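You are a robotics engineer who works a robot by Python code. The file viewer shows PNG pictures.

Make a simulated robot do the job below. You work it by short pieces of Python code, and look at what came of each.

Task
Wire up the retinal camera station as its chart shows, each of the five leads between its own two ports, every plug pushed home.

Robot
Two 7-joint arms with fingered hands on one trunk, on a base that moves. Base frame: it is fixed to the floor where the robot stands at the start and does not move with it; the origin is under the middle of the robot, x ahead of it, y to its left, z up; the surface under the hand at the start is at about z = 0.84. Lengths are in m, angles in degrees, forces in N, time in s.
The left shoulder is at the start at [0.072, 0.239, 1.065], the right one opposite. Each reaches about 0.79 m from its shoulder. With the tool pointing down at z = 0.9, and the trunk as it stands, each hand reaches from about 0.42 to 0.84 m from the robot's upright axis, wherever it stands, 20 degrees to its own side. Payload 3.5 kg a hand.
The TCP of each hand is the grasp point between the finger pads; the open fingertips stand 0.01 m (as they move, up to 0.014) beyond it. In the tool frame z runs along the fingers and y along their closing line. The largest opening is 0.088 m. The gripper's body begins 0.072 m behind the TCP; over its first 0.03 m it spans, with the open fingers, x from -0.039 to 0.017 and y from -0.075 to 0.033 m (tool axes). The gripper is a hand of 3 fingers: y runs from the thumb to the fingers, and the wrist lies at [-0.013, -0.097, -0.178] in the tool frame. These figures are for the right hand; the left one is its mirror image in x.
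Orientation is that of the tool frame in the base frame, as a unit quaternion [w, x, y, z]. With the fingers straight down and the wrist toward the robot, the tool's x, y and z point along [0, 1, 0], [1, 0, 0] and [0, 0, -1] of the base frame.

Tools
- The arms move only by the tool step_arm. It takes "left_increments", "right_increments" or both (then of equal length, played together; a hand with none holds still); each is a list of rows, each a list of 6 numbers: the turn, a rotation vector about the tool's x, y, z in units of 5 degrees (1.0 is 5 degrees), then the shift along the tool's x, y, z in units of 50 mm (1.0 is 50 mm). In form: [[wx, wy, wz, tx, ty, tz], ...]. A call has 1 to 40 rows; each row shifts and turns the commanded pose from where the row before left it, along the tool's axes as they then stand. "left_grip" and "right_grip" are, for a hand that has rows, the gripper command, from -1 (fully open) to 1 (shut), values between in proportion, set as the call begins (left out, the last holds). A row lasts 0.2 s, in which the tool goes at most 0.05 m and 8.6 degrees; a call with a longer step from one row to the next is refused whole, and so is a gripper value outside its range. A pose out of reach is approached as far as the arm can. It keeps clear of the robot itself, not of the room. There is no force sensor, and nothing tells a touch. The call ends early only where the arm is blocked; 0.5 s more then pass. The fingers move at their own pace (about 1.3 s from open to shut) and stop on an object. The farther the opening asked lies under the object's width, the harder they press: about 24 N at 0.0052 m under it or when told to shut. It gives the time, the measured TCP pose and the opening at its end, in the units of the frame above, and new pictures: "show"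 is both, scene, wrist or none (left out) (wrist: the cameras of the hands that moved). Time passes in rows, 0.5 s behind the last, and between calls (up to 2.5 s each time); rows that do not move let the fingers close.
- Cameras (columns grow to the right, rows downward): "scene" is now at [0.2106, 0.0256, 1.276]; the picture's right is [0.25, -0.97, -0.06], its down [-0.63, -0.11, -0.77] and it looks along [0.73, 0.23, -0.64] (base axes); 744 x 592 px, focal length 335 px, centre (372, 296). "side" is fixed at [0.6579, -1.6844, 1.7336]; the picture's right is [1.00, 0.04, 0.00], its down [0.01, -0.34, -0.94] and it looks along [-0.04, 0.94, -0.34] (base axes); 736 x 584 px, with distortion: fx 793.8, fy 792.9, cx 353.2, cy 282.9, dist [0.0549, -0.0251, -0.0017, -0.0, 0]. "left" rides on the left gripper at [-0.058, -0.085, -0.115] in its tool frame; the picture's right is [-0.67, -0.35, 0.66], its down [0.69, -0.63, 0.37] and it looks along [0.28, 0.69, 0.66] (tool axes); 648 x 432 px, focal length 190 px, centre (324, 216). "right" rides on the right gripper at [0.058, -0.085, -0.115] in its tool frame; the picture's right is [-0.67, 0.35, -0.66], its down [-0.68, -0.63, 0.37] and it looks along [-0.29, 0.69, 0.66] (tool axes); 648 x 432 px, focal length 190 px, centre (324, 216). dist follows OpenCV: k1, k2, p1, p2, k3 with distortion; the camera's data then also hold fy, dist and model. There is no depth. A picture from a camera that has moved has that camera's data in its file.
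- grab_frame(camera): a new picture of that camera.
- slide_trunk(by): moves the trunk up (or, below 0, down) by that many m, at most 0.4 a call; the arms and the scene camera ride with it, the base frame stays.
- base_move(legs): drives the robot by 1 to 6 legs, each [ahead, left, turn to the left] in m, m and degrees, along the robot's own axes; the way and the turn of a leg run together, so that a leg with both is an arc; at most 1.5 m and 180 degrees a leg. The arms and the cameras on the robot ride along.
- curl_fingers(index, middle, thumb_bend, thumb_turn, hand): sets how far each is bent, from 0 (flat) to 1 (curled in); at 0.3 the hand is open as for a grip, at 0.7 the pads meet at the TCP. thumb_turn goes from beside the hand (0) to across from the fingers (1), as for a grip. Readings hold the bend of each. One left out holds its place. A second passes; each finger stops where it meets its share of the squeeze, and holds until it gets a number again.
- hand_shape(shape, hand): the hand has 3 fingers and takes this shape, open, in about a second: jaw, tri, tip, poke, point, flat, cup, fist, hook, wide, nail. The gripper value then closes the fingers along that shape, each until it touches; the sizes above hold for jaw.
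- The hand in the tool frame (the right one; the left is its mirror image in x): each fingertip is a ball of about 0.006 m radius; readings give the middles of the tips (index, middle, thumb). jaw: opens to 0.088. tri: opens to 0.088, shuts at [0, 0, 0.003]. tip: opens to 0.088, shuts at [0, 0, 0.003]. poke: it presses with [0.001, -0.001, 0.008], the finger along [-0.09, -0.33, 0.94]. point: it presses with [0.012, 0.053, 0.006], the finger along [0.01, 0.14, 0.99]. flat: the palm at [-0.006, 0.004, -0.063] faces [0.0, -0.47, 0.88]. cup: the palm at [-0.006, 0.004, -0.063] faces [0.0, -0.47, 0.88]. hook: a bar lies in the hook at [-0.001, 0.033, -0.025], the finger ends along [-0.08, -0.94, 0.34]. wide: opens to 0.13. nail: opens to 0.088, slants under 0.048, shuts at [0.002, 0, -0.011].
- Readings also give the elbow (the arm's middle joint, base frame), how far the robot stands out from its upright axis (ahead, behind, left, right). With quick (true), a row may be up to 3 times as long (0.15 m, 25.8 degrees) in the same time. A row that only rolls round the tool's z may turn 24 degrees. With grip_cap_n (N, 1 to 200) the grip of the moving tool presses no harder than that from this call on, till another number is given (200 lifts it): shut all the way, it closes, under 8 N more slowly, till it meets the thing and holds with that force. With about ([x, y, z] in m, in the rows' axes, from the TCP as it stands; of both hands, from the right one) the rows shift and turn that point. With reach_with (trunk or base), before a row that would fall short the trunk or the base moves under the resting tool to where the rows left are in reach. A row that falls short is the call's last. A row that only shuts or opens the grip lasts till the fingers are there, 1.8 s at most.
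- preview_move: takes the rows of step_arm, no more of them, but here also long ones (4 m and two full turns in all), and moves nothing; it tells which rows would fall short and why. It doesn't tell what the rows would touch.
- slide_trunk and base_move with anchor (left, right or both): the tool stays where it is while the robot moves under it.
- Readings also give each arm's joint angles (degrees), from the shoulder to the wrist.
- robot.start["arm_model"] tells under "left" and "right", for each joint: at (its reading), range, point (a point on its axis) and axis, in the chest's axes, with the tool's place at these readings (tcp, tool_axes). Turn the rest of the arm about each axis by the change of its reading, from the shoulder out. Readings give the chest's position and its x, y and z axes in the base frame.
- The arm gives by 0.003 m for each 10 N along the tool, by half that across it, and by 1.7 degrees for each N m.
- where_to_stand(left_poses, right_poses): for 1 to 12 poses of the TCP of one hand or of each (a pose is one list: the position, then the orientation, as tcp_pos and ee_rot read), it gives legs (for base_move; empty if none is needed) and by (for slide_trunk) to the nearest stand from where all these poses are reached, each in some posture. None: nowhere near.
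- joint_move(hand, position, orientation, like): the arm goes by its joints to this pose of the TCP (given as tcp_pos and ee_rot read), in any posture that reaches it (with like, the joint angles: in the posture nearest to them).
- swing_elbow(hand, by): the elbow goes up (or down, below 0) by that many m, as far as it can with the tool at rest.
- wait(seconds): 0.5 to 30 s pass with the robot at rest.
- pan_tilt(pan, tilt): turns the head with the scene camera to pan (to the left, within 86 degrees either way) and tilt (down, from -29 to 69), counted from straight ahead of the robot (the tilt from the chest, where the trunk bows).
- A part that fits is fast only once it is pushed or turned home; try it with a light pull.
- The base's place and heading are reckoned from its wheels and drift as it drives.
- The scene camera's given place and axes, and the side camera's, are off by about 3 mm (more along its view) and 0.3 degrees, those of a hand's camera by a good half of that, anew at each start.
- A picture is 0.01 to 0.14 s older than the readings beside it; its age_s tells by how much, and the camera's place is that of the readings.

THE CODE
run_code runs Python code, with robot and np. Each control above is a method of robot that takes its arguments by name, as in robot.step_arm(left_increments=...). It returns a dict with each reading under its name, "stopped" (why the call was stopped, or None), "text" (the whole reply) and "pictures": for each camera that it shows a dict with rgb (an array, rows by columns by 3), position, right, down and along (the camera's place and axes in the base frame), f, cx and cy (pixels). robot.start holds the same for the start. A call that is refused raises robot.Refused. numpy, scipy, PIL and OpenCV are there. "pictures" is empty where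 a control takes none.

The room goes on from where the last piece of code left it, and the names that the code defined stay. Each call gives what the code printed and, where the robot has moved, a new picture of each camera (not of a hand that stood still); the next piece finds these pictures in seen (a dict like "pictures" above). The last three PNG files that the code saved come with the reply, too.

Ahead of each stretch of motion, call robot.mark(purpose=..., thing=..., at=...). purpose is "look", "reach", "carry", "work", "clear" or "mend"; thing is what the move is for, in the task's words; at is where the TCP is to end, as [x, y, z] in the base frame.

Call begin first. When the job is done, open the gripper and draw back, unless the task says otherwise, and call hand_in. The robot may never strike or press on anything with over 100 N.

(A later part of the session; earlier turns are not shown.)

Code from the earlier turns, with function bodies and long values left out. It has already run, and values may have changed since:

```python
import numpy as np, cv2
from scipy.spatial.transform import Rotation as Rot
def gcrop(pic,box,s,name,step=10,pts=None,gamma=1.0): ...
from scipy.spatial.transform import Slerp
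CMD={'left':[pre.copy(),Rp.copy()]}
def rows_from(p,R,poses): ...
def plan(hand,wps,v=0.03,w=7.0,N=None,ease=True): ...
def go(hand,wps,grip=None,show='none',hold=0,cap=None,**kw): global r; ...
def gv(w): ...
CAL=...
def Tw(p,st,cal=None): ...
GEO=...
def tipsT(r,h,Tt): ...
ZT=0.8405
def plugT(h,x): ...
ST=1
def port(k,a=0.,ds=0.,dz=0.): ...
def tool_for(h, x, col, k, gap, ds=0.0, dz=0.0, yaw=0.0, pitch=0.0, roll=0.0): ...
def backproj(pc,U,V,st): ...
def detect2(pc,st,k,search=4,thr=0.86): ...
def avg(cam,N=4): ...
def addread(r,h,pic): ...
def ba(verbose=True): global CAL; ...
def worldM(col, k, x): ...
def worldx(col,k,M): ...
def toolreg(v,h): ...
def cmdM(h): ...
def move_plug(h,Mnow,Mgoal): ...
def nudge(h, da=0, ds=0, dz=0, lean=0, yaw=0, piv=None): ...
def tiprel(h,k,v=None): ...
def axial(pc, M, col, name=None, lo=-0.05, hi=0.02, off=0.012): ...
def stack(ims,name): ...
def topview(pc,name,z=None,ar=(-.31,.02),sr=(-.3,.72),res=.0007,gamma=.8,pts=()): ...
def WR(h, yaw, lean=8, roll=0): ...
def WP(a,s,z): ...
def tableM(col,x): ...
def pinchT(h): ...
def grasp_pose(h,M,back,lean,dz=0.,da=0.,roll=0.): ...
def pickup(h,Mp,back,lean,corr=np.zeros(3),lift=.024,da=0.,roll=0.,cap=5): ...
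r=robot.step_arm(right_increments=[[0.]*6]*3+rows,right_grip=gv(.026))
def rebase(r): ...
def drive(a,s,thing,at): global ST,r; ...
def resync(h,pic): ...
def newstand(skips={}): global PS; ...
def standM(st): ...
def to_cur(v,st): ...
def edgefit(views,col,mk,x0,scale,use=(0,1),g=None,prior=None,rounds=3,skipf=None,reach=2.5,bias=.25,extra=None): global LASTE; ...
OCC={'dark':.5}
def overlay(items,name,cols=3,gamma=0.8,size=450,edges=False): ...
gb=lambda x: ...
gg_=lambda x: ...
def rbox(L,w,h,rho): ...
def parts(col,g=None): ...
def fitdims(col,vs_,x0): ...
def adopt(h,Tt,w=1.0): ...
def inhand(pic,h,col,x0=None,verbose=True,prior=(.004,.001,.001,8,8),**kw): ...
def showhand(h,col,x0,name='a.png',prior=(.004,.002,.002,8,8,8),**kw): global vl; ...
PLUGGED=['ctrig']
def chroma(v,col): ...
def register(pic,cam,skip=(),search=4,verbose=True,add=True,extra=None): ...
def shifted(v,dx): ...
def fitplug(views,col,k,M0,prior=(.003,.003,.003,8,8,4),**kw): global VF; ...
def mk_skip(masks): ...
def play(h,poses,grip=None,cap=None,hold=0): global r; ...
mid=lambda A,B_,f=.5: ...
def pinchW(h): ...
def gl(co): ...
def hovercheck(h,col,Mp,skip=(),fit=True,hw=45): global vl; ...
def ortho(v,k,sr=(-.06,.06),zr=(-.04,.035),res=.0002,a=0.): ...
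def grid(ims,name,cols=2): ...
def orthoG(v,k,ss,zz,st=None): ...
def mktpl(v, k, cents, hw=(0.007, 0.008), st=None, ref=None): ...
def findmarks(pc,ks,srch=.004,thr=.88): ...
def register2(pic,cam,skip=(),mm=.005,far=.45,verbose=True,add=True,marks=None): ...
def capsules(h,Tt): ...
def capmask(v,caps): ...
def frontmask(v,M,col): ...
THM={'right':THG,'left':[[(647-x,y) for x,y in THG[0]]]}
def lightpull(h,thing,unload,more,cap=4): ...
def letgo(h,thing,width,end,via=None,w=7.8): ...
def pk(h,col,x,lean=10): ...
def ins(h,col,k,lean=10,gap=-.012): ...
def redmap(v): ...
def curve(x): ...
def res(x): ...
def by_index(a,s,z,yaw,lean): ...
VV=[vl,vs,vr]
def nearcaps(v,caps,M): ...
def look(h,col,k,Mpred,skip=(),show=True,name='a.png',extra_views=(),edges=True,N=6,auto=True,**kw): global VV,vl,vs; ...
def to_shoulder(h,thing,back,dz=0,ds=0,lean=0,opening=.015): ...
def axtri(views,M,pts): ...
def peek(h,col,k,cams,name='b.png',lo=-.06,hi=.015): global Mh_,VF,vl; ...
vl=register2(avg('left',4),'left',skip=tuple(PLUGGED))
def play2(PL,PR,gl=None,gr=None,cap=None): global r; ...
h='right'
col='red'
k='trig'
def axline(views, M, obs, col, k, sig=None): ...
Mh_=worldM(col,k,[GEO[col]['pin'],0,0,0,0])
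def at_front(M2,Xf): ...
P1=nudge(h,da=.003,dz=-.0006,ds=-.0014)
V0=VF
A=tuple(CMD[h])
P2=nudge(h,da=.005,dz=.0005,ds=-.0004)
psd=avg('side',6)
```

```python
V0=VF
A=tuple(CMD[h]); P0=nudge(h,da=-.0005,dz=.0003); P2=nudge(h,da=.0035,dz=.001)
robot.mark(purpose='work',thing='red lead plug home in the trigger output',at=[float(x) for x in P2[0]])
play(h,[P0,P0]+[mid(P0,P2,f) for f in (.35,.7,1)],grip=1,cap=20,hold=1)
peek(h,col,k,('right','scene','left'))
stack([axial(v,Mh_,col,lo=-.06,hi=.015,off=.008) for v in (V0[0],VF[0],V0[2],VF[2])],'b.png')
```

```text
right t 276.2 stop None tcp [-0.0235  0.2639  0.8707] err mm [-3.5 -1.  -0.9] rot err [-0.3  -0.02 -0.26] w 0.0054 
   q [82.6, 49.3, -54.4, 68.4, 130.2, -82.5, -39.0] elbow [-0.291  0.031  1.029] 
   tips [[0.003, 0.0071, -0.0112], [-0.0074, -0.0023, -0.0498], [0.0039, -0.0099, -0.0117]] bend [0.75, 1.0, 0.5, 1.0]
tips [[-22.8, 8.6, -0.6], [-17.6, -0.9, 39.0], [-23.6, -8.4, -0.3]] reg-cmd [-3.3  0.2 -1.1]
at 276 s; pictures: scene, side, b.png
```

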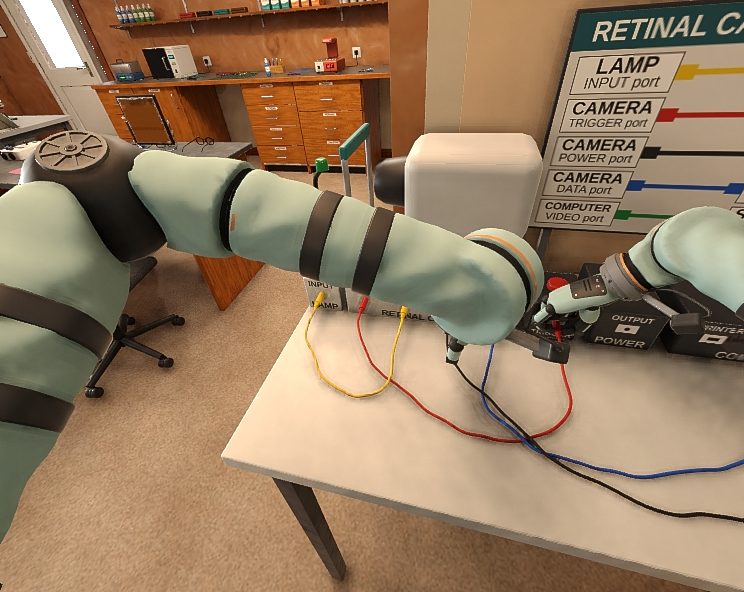

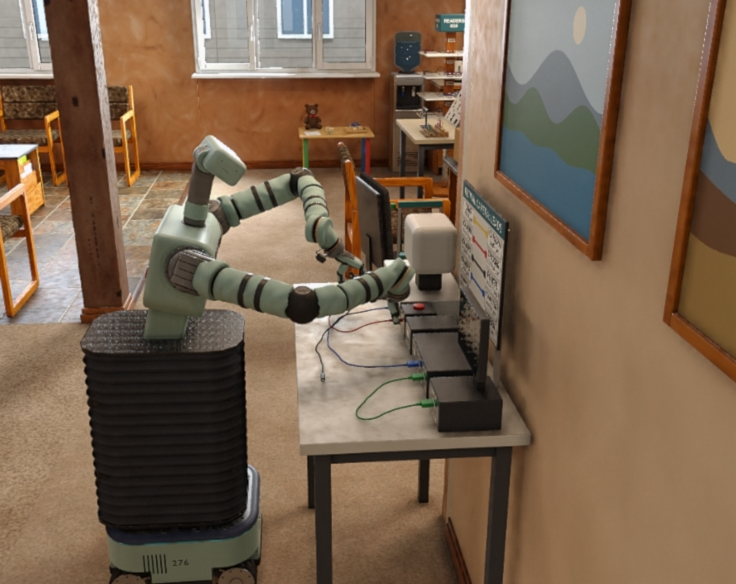

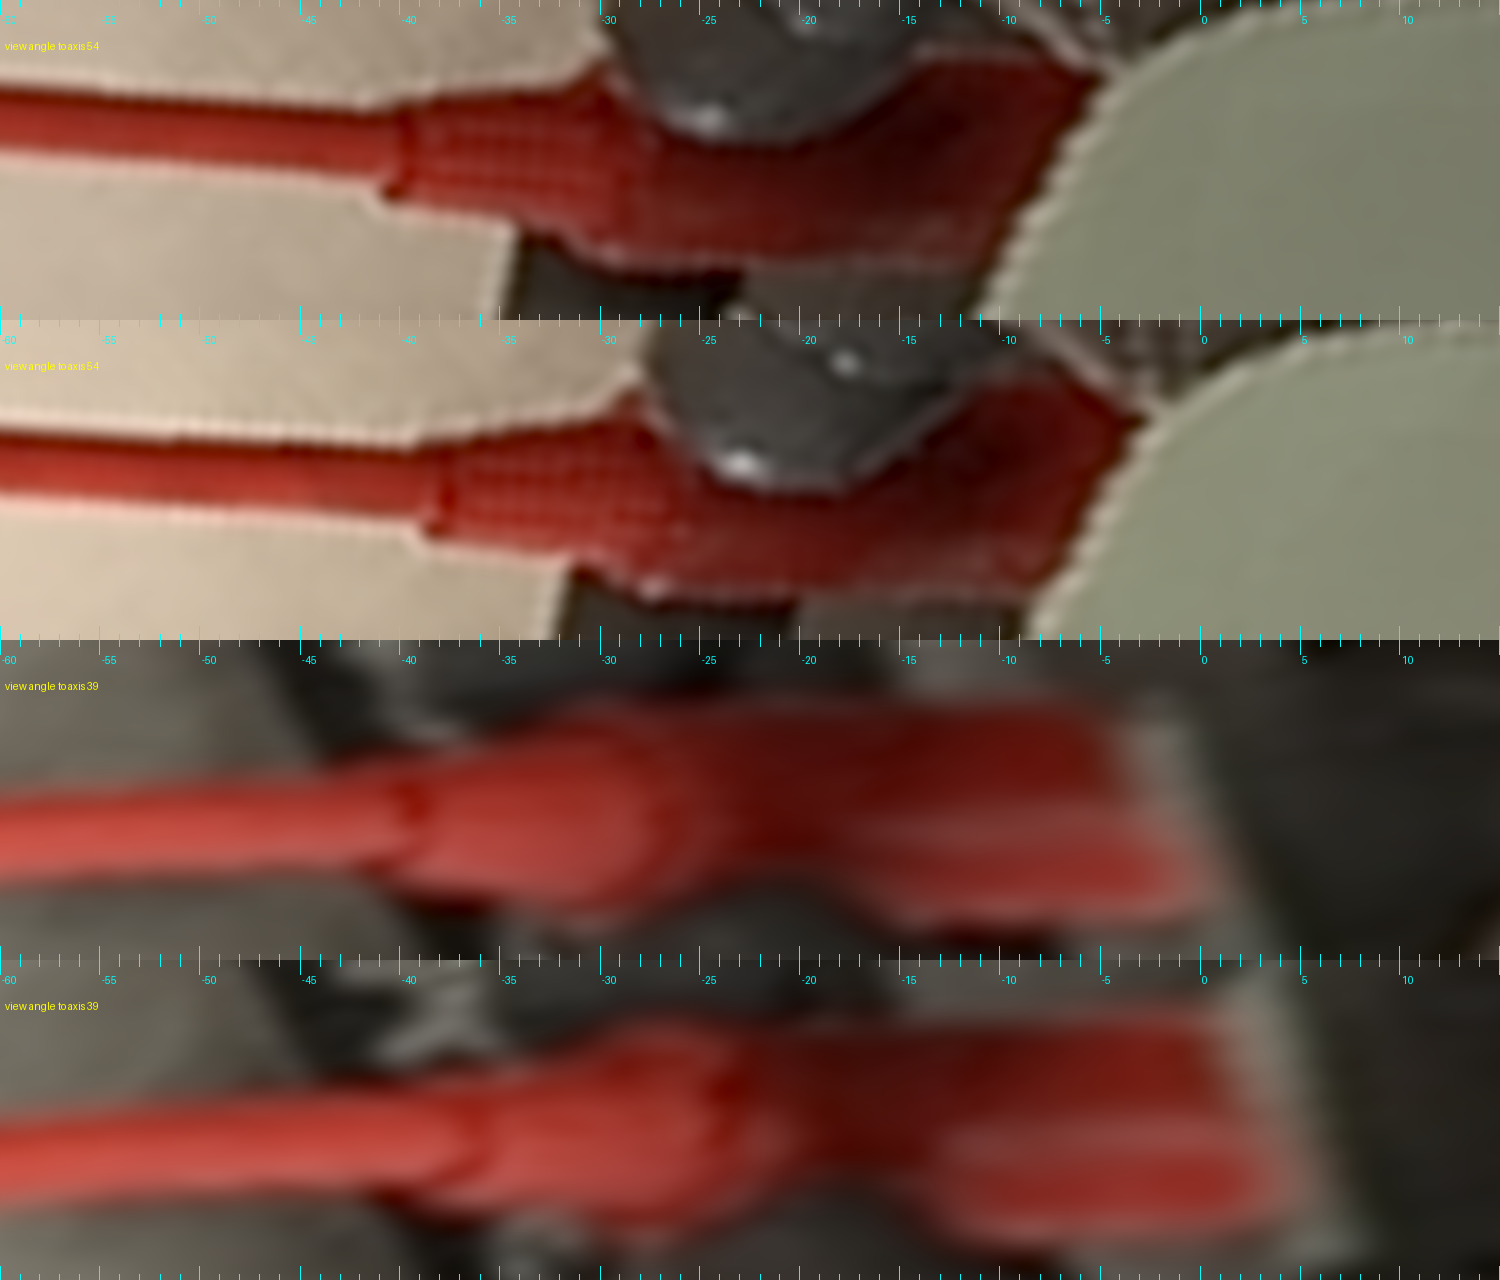

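```python
V0=VF
A=tuple(CMD[h]); P2=nudge(h,da=.0025)
robot.mark(purpose='work',thing='red lead plug home in the trigger output',at=[float(x) for x in P2[0]])
play(h,[mid(A,P2,f) for f in (.5,1)],hold=1)
peek(h,col,k,('right','scene','left'))
stack([axial(v,Mh_,col,lo=-.06,hi=.015,off=.008) for v in (V0[0],VF[0],V0[2],VF[2])],'b.png')
```

```text
right t 276.9 stop None tcp [-0.0225  0.2641  0.8717] err mm [-5.1 -0.8  0.1] rot err [-0.08 -0.12 -0.39] w 0.0055 
   q [82.9, 48.9, -54.4, 67.5, 130.3, -82.8, -39.4] elbow [-0.288  0.032  1.031] 
   tips [[0.003, 0.0071, -0.0112], [-0.0074, -0.0023, -0.0498], [0.0043, -0.0096, -0.0125]] bend [0.75, 1.0, 0.5, 1.0]
tips [[-21.3, 9.0, -0.0], [-16.2, -0.5, 39.6], [-22.7, -7.7, 1.0]] reg-cmd [-4.4  0.6 -0.6]
at 277 s; pictures: scene, side, b.png
```

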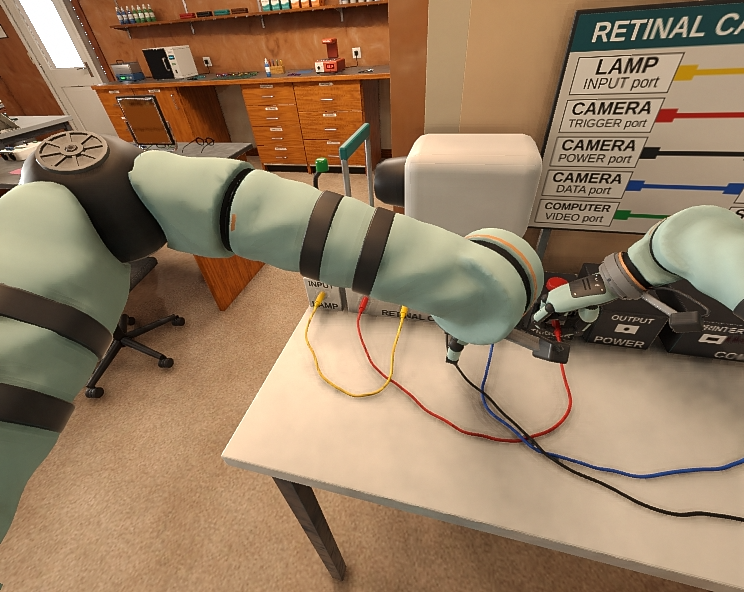

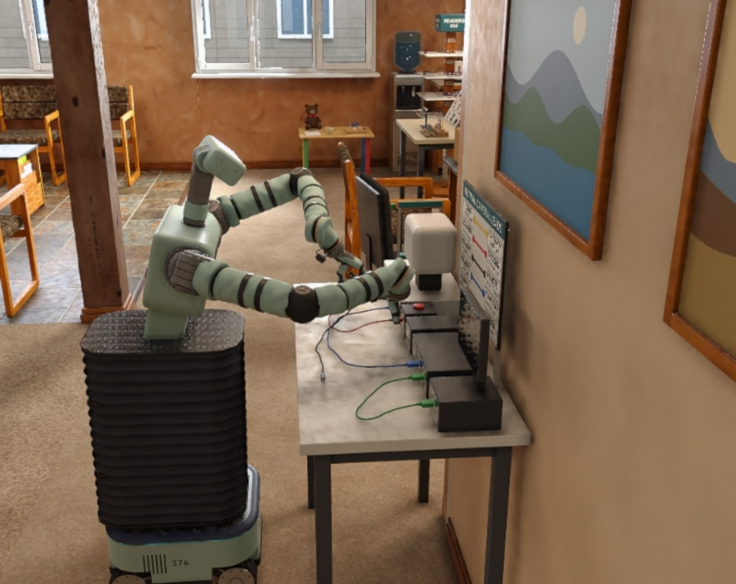

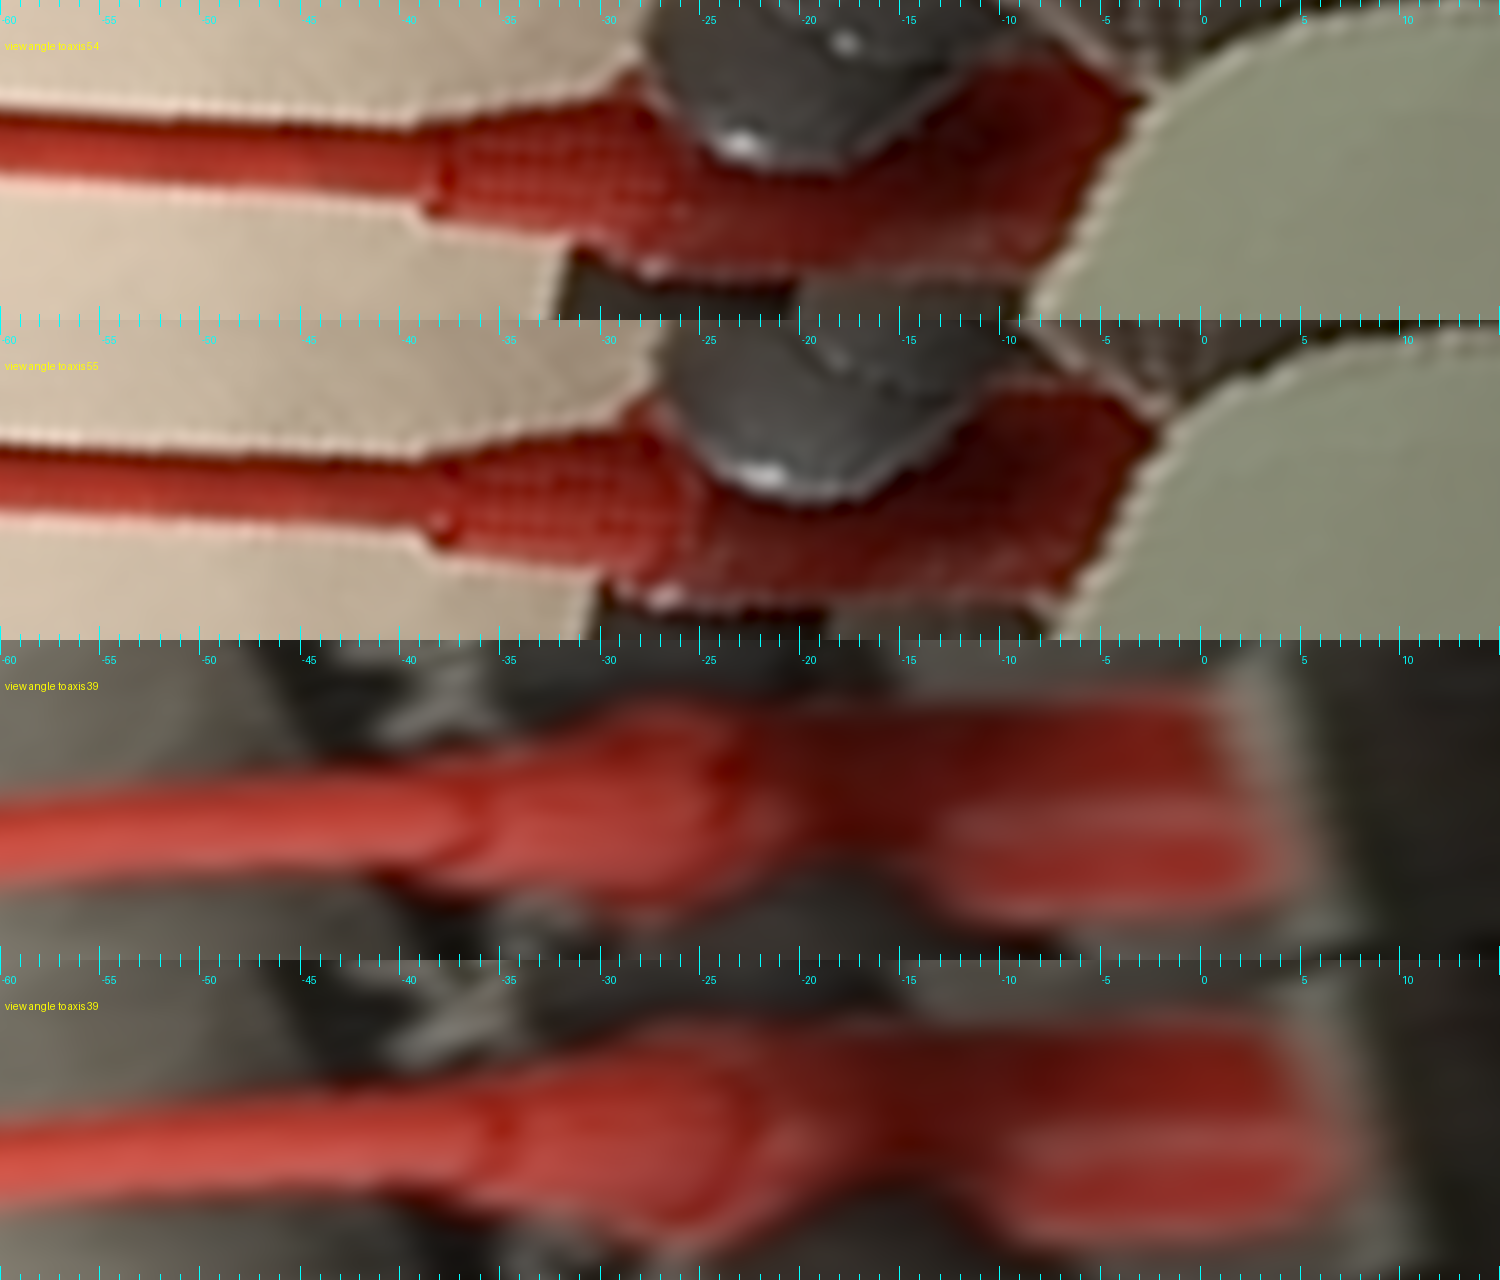

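```python
V0=VF
lightpull(h,'light pull on the red plug in the trigger output',.0038,.005,cap=4)
peek(h,col,k,('right','scene','left'))
stack([axial(v,Mh_,col,lo=-.06,hi=.015,off=.008) for v in (V0[0],VF[0],V0[2],VF[2])],'b.png')
```

```text
right t 277.6 stop None tcp [-0.0235  0.2648  0.8718] err mm [-2.2 -0.1  0.2] rot err [-0.06 -0.23 -0.27] w 0.0054 
   q [82.6, 49.4, -54.3, 68.7, 130.1, -82.5, -38.9] elbow [-0.289  0.027  1.032] 
   tips [[0.003, 0.0071, -0.0112], [-0.0074, -0.0023, -0.0498], [0.0049, -0.0095, -0.0119]] bend [0.75, 1.0, 0.5, 1.0]
right t 278.8 stop None tcp [-0.0253  0.2649  0.8717] err mm [1.  0.  0.1] rot err [-0.06 -0.11 -0.15] w 0.005 
   q [83.4, 50.8, -56.2, 70.2, 131.0, -81.1, -38.8] elbow [-0.287  0.026  1.034] 
   tips [[0.0029, 0.0081, -0.0096], [-0.0074, -0.0023, -0.0498], [0.0019, -0.0113, -0.0111]] bend [0.74, 1.0, 0.5, 1.0]
tips [[-23.7, 9.3, -1.7], [-18.9, -1.3, 39.5], [-22.9, -10.1, -0.2]] reg-cmd [ 1.7 -0.1 -0.7]
at 279 s; pictures: scene, side, b.png
```

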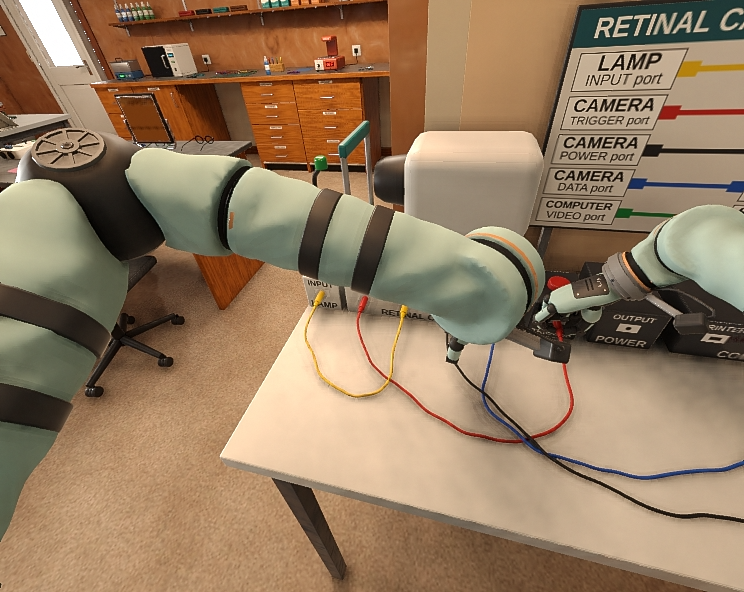

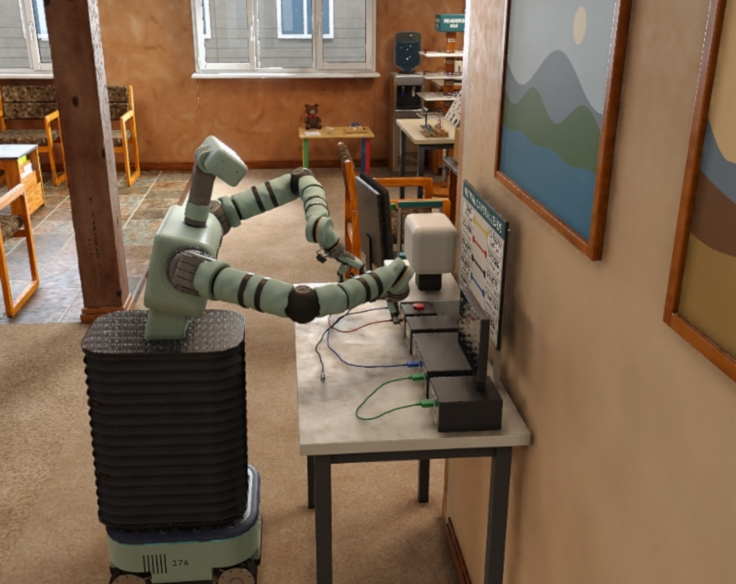

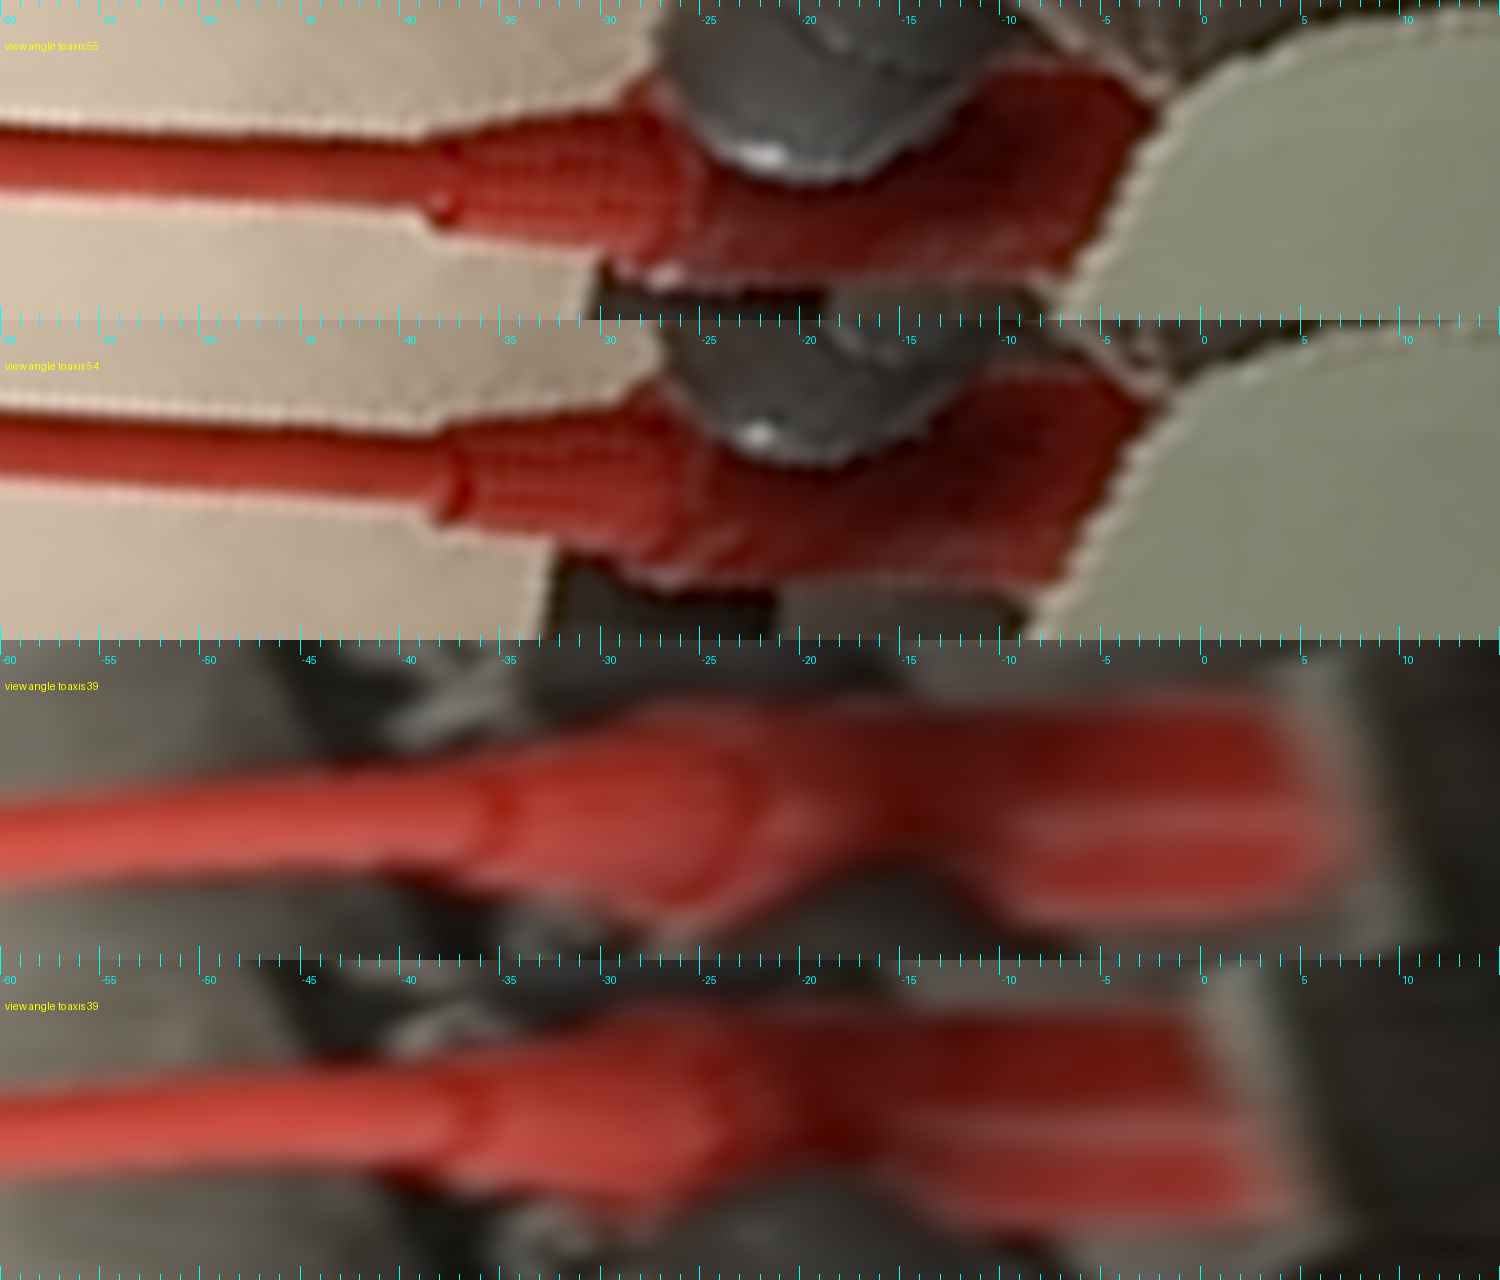

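```python
print(list(CAL.keys()))
psd=avg('side',8); print({a:b for a,b in psd.items() if a!='rgb'})
def sproj(P):
    d=np.atleast_2d(P)-psd['position']; X=np.c_[d@psd['right'],d@psd['down'],d@psd['along']]
    K=np.array([[psd['f'],0,psd['cx']],[0,psd.get('fy',psd['f']),psd['cy']],[0,0,1]],float)
    return cv2.projectPoints(X,np.zeros(3),np.zeros(3),K,np.array(psd['dist'],float))[0][:,0]
pts=[sproj(port(k_,a_))[0] for k_ in ('ccam','video','screen') for a_ in (0,-.0274)]+[sproj(WP(-.238,s_,ZT+.0055))[0] for s_ in (0,-.02,-.04)]
print(np.round(pts,1))
gcrop(psd,(305,340,445,420),10,'b.png',pts=[tuple(p) for p in pts])
```

```text
['E', 'dM', 'z', 's', 'st']
{'position': array([ 0.6579, -1.6844,  1.7336]), 'right': array([0.9991, 0.0434, 0.    ]), 'down': array([ 0.0149, -0.3419, -0.9396]), 'along': array([-0.0408,  0.9387, -0.3423]), 'f': 793.8, 'cx': 353.2, 'cy': 282.9, 'fy': 792.9, 'dist': array([ 0.0549, -0.0251, -0.0017, -0.    ,  0.    ]), 'model': 'radial', 'age_s': 0.093}
[[418.3 364. ]
 [407.2 364.4]
 [423.2 376.9]
 [411.7 377.4]
 [433.3 403.5]
 [421.1 404. ]
 [321.  378.8]
 [321.5 382.6]
 [321.9 386.4]]
at 279 s; pictures: b.png
```

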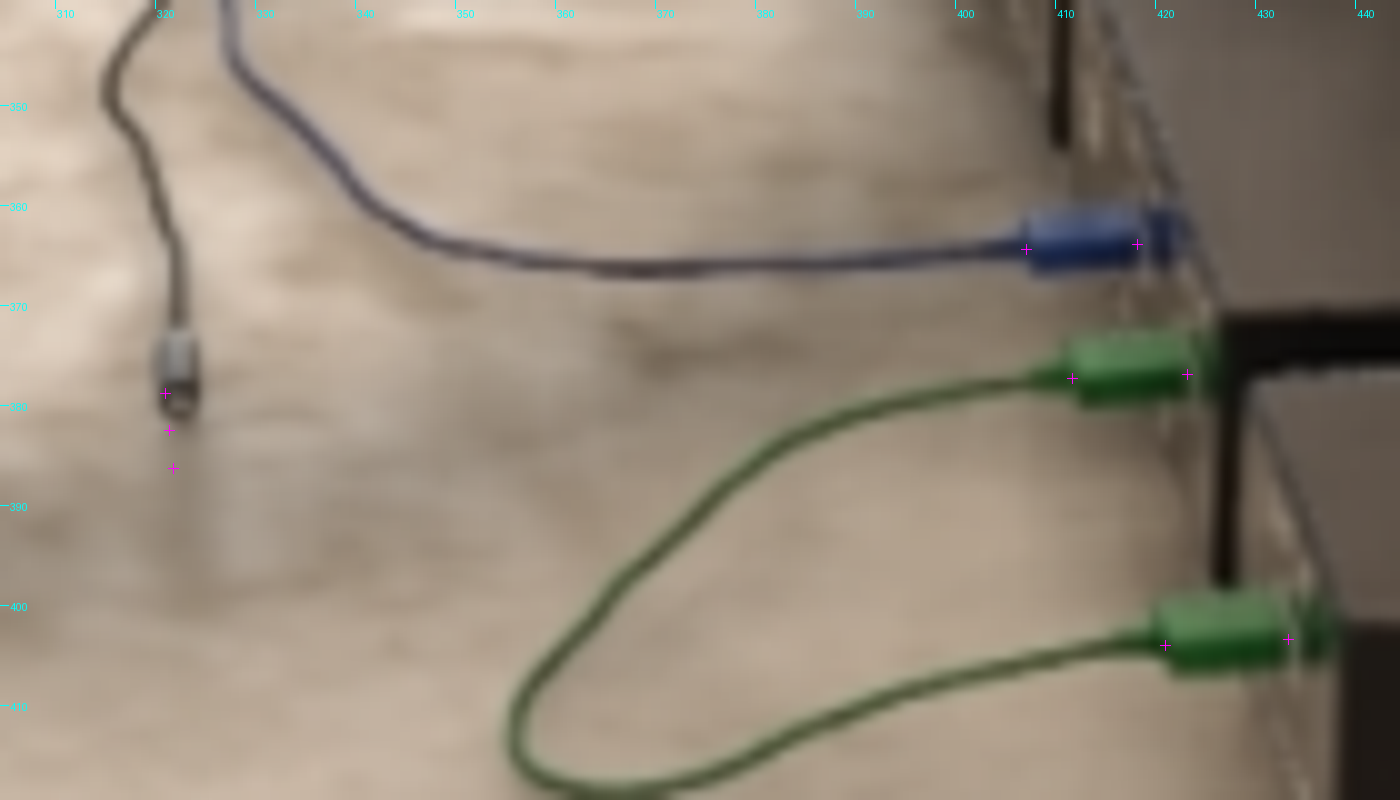

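```python
PLUGGED.append('trig'); col='black'; k='pow'; LEAN=8; OCC['dark']=.4
Mp=tableM(col,[-.235,-.004,-91.5]); pg,Rg=grasp_pose(h,Mp,.021,LEAN)
A=tuple(CMD[h]); W1=nudge(h,da=-.004,dz=.014); W2=nudge(h,da=-.03,dz=.036,ds=-.01)
poses=[A,A,A]+plan(h,[W1,W2,(WP(-.15,.14,.915),WR(h,-48,8)),(WP(-.228,.03,.885),Rg),(pg+[0,0,.022],Rg)],w=7.8,v=.028)[1]
pv=robot.preview_move(right_increments=rows_from(*CMD[h],poses+[(pg-[0,0,.002],Rg)])); print(len(poses),pv['text'])
if 'every row is in reach' in pv['text']:
    robot.mark(purpose='reach',thing='free plug of the black lead',at=[float(x) for x in poses[-1][0]])
    play(h,poses,grip=gv(.022),cap=5)
    Tt=hovercheck(h,col,Mp)
```

```text
19 every row is in reach
right fingertips at the last pose, as now bent (base frame): [[0.513, 0.077, 0.842], [0.503, 0.072, 0.882], [0.494, 0.074, 0.843]]
right t 283.8 stop None tcp [-0.2382  0.0059  0.8557] err mm [-0.3 -2.1 -2.2] rot err [-0.18  0.44 -0.14] w 0.0222 
   q [57.7, 118.3, -64.7, 137.7, 62.4, -48.9, 79.4] elbow [-0.552 -0.113  1.182] 
   tips [[0.0017, 0.0171, -0.0095], [-0.0064, -0.0027, -0.0402], [0.0017, -0.0183, -0.0116]] bend [0.71, 0.93, 0.5, 1.0]
right before {'pow': [-0.1, 0.7], 'print': [-0.2, 0.3]} ['video[6, 21] ncc 0.95 d [0.5, -0.8]', 'video[24, -29] ncc 0.91 d [0.4, -0.6]', 'video[36, -29] ncc 0.95 d [0.5, -0.5]', 'ccam[-19, 20] ncc 0.97 d [-0.5, -0.5]', 'ccam[21, 20] ncc 0.96 d [-0.3, -0.6]', 'ccam[44, -29] ncc 0.96 d [-0.3, -0.8]', 'ccam[22, -29] ncc 0.96 d [-0.3, -0.9]', 'ccam[90, 20] ncc 0.91 d [-0.5, -0.6]', 'ccam[52, 20] ncc 0.93 d [-0.2, -0.6]', 'pow[23, -29] ncc 0.97 d [-0.9, -0.6]', 'pow[-23, -29] ncc 0.96 d [-0.6, -0.5]'] after [[0.1, 0.2], [-0.0, 0.2], [0.1, 0.1], [0.1, 0.2], [0.1, 0.2], [-0.2, -0.2], [-0.1, -0.1], [0.1, -0.1], [0.1, -0.2], [-0.1, -0.1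], [-0.0, 0.0], [-0.1, -0.3], [-0.0, -0.0]] dx [-0.   0.1 -1.2  0.1  0.5  0. ]
tips in plug frame mm [[-19.3, 18.1, 19.9], [-19.5, -17.3, 21.8]] reg-cmd [ 0.5 -1.2 -1.3]
at 284 s; pictures: scene, right, side, a.png
```

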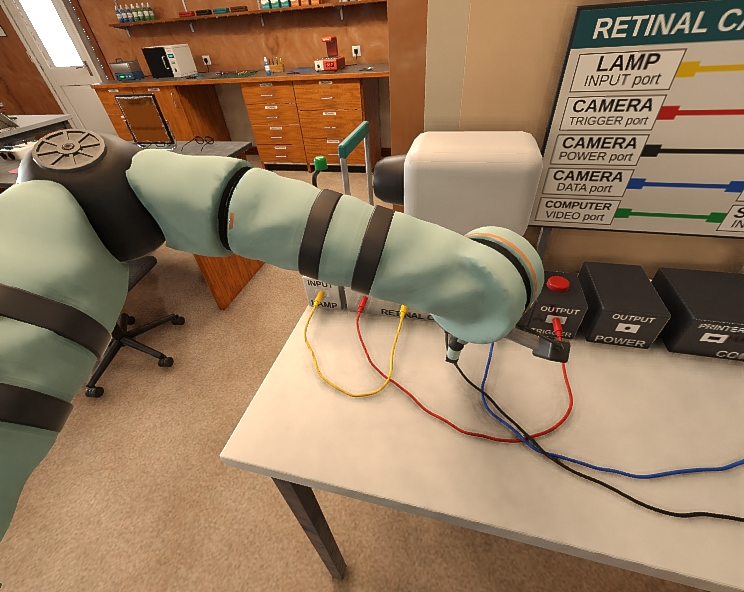

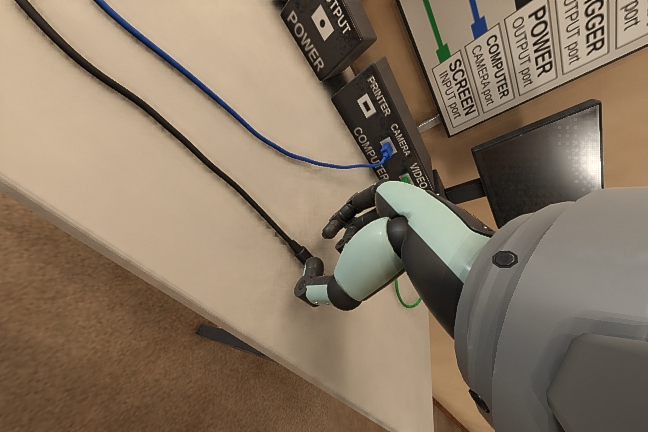

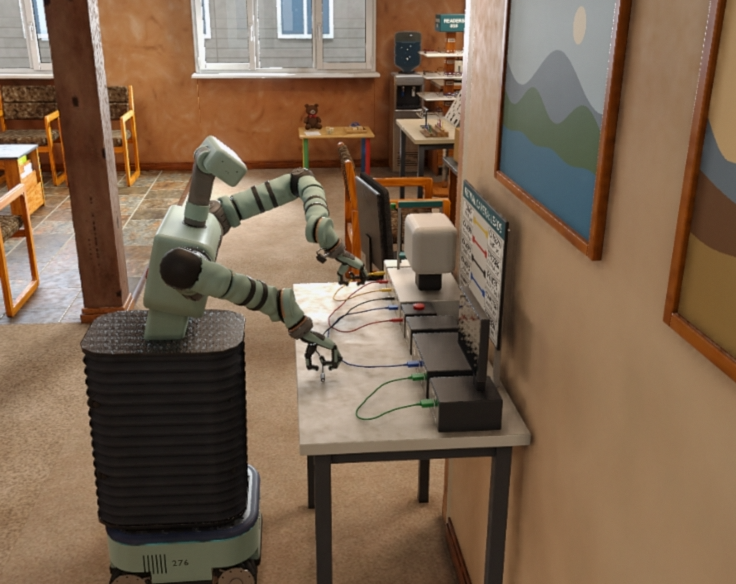

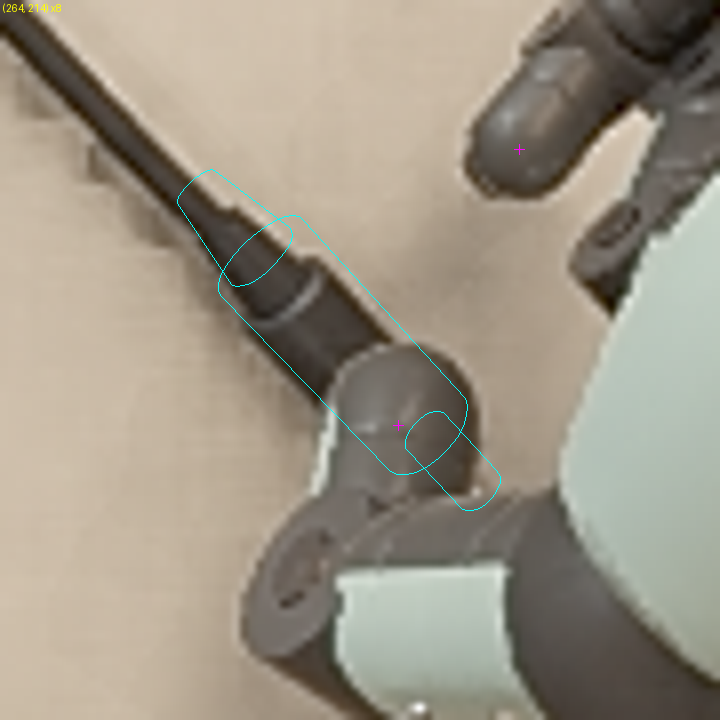

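```python
def bp(pc,u,v,z):
    d=pc['along']+(u-pc['cx'])/pc['f']*pc['right']+(v-pc['cy'])/pc['f']*pc['down']; return np.array(Tw(pc['position']+d*(z-pc['position'][2])/d[2],ST))
e_=bp(vl,291,242.5,ZT+.0053); q_=bp(vl,299.1,250,ZT+.0053); print(e_,q_)
GEO['black']['w']=.0105
xb=edgefit([vl],col,lambda x,i:tableM(col,x),[q_[0]-.0005,q_[1]-.028,-91.5],[.001,.001,1],rounds=5,reach=2,prior=[.003,.001,4],skipf=mk_skip({0:capmask(vl,[c for c in capsules(h,Tt)])}) )
Mp=tableM(col,xb); overlay([(vl,Mp,col,40,tipsT(r,h,Tt))],'a.png',size=720,gamma=.6,edges=True)
print(np.round(np.array([np.linalg.inv(Mp)@np.r_[x,1] for x in tipsT(r,h,Tt)])[:,:3]*1e3,1))
```

```text
[-0.23558437  0.02919597  0.8458    ] [-0.23511664  0.01946747  0.8458    ]
edges [43] med 0.07 x [-0.2364, -0.0083, -91.752] sd [0.0002, 0.0003, 0.4643] bias [0.04]
[[-23.7  19.3  20.2]
 [-19.5  -0.7  51.5]
 [-23.7 -16.1  22. ]]
at 284 s; pictures: a.png
```

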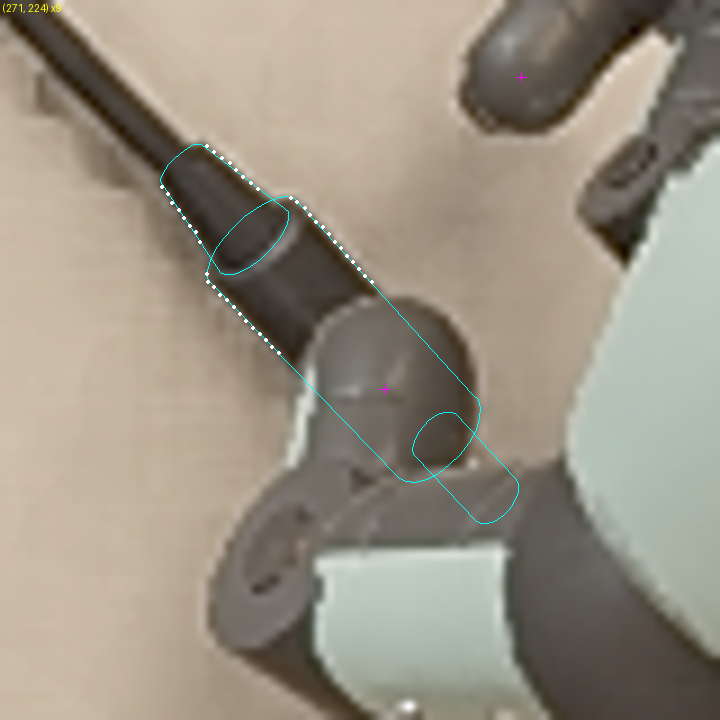

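```python
adopt(h,Tt,.7); pg,Rg=grasp_pose(h,Mp,.0215,LEAN)
robot.mark(purpose='reach',thing='free plug of the black lead',at=[float(x) for x in pg])
pickup(h,Mp,.0215,LEAN,corr=np.array([0,0,-.001]))
xh=showhand(h,col,[.0205,-.0018,-.0095,0,-LEAN],skipf=mk_skip({0:THM[h]}))
print(xh)
```

```text
right t 284.7 stop None tcp [-0.2396  0.0055  0.835 ] err mm [-0.4  1.3  0.1] rot err [-0.45  0.35 -0.37] w 0.0227 
   q [55.7, 116.1, -66.6, 137.1, 55.8, -48.3, 83.2] elbow [-0.54  -0.116  1.17 ] 
   tips [[0.0025, 0.0173, -0.0106], [-0.0064, -0.0027, -0.0402], [0.0017, -0.0183, -0.0116]] bend [0.71, 0.93, 0.5, 1.0]
right t 286.0 stop None tcp [-0.2389  0.0044  0.8352] err mm [0.2 0.2 0.3] rot err [-0.29  0.52 -0.38] w 0.0087 
   q [55.6, 116.1, -66.7, 137.1, 55.8, -48.3, 83.2] elbow [-0.54  -0.116  1.17 ] 
   tips [[0.003, 0.0082, -0.0106], [-0.0068, -0.0023, -0.0413], [0.002, -0.0119, -0.0117]] bend [0.75, 0.94, 0.5, 1.0]
right t 287.1 stop None tcp [-0.2399  0.0043  0.8605] err mm [-0.7  0.1  1.6] rot err [-0.29  0.52 -0.38] w 0.0067 
   q [57.2, 119.4, -64.0, 137.9, 63.1, -48.1, 78.5] elbow [-0.553 -0.111  1.183] 
   tips [[0.003, 0.0082, -0.0106], [-0.0076, -0.0016, -0.0466], [0.0024, -0.0112, -0.013]] bend [0.74, 0.99, 0.5, 1.0]
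edges [40] med 0.06 x [0.0222, -0.0013, -0.01, -0.415, -5.6759] sd [0.0009, 0.0012, 0.0014, 4.077, 4.9111] bias [0.01]
[ 2.21594662e-02 -1.32971333e-03 -9.96701777e-03 -4.14984318e-01
 -5.67585294e+00]
at 287 s; pictures: scene, right, side, a.png
```

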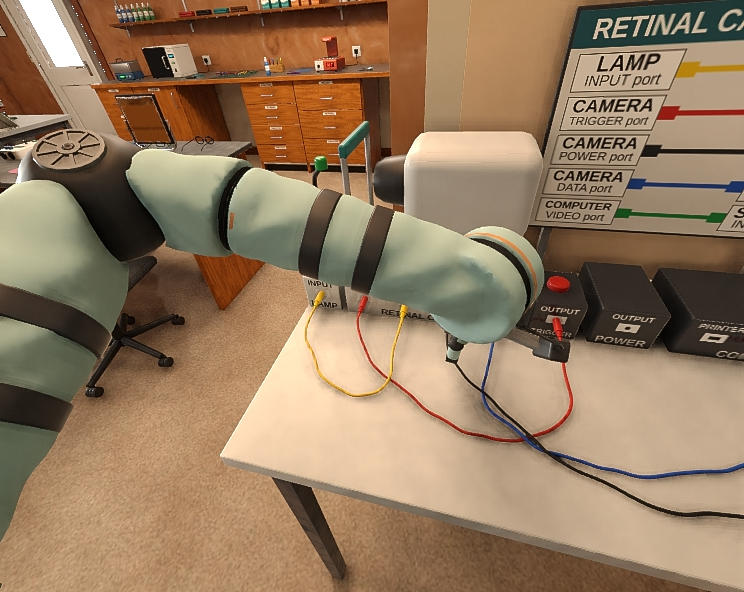

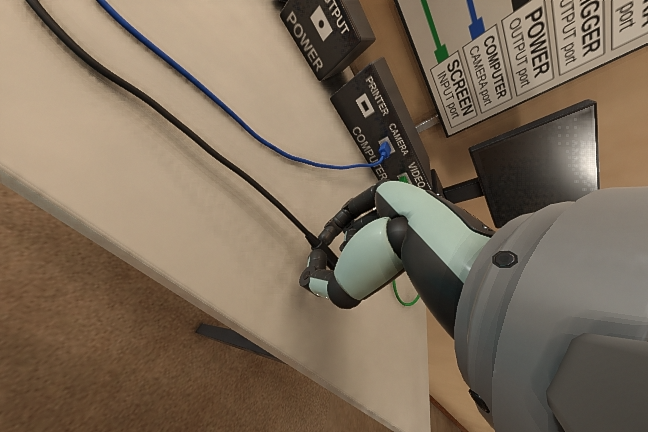

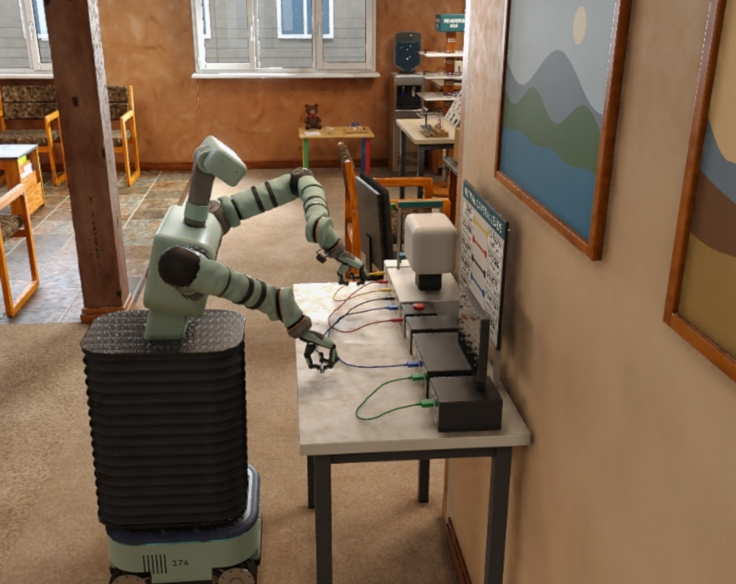

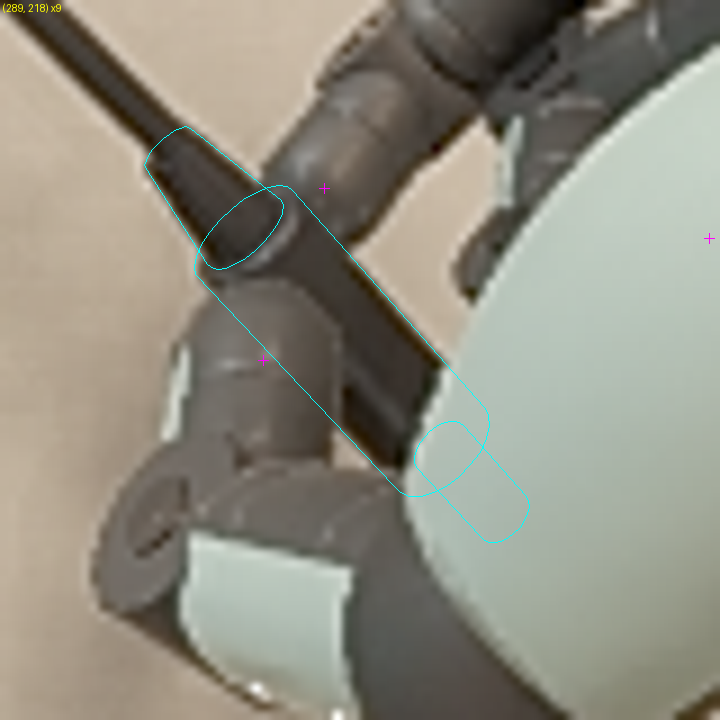

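```python
pe,Re=tool_for(h,xh,col,k,.012,dz=.0007,yaw=.5)
sl=Slerp([0,1],Rot.from_matrix([CMD[h][1],Re]))
wps=[(WP(-.205,.048,.884),sl(.32).as_matrix()),(WP(-.14,.125,.886),sl(.76).as_matrix()),(WP(-.09,.161,.877),sl(.98).as_matrix()),(pe,Re)]
robot.mark(purpose='carry',thing='black lead plug to the power output',at=[float(x) for x in pe])
go(h,wps,v=.024,w=7.5,hold=1)
OCC['dark']=.4
M,xw=look(h,col,k,worldM(col,k,[-.012,0,0,0,0]),bias=.3)
stack([axial(v,M,col,lo=-.055,hi=.02) for v in VV],'b.png')
```

```text
right t 290.9 stop None tcp [-0.0486  0.1644  0.8738] err mm [-2.8 -0.1  1. ] rot err [-0.2  -0.08 -0.2 ] w 0.0066 
   q [80.0, 63.0, -58.0, 71.3, 143.2, -86.4, -47.9] elbow [-0.325 -0.027  1.052] 
   tips [[0.003, 0.0082, -0.0106], [-0.0076, -0.0016, -0.0466], [0.0024, -0.0112, -0.013]] bend [0.75, 0.99, 0.5, 1.0]
right before {} ['pow[-23, -29] ncc 0.94 d [1.0, -1.4]'] after [[0.1, 0.1]] dx [ 0.5  0.7 -0.3 -0.5  0.3 -0.2]
   edges [41, 12] med 0.1 bias [0.13 0.1 ] cam chi [0.1, 0.0]
   tip mm [-12.7   2.2   1.3] yaw,pitch,roll [3.7 0.2] sd [0.6 0.4 0.5] [0.5 0.6]
   in hand: front [-21.2   0.4  -6.1] axis [-0.994  0.045  0.098] reg-cmd [-1.9 -0.3  2.1] 
   tips [[-47.4, 8.9, 3.3], [-40.3, -0.9, 40.2], [-46.6, -10.5, 5.7]]
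at 291 s; pictures: scene, right, side, a.png, b.png
```

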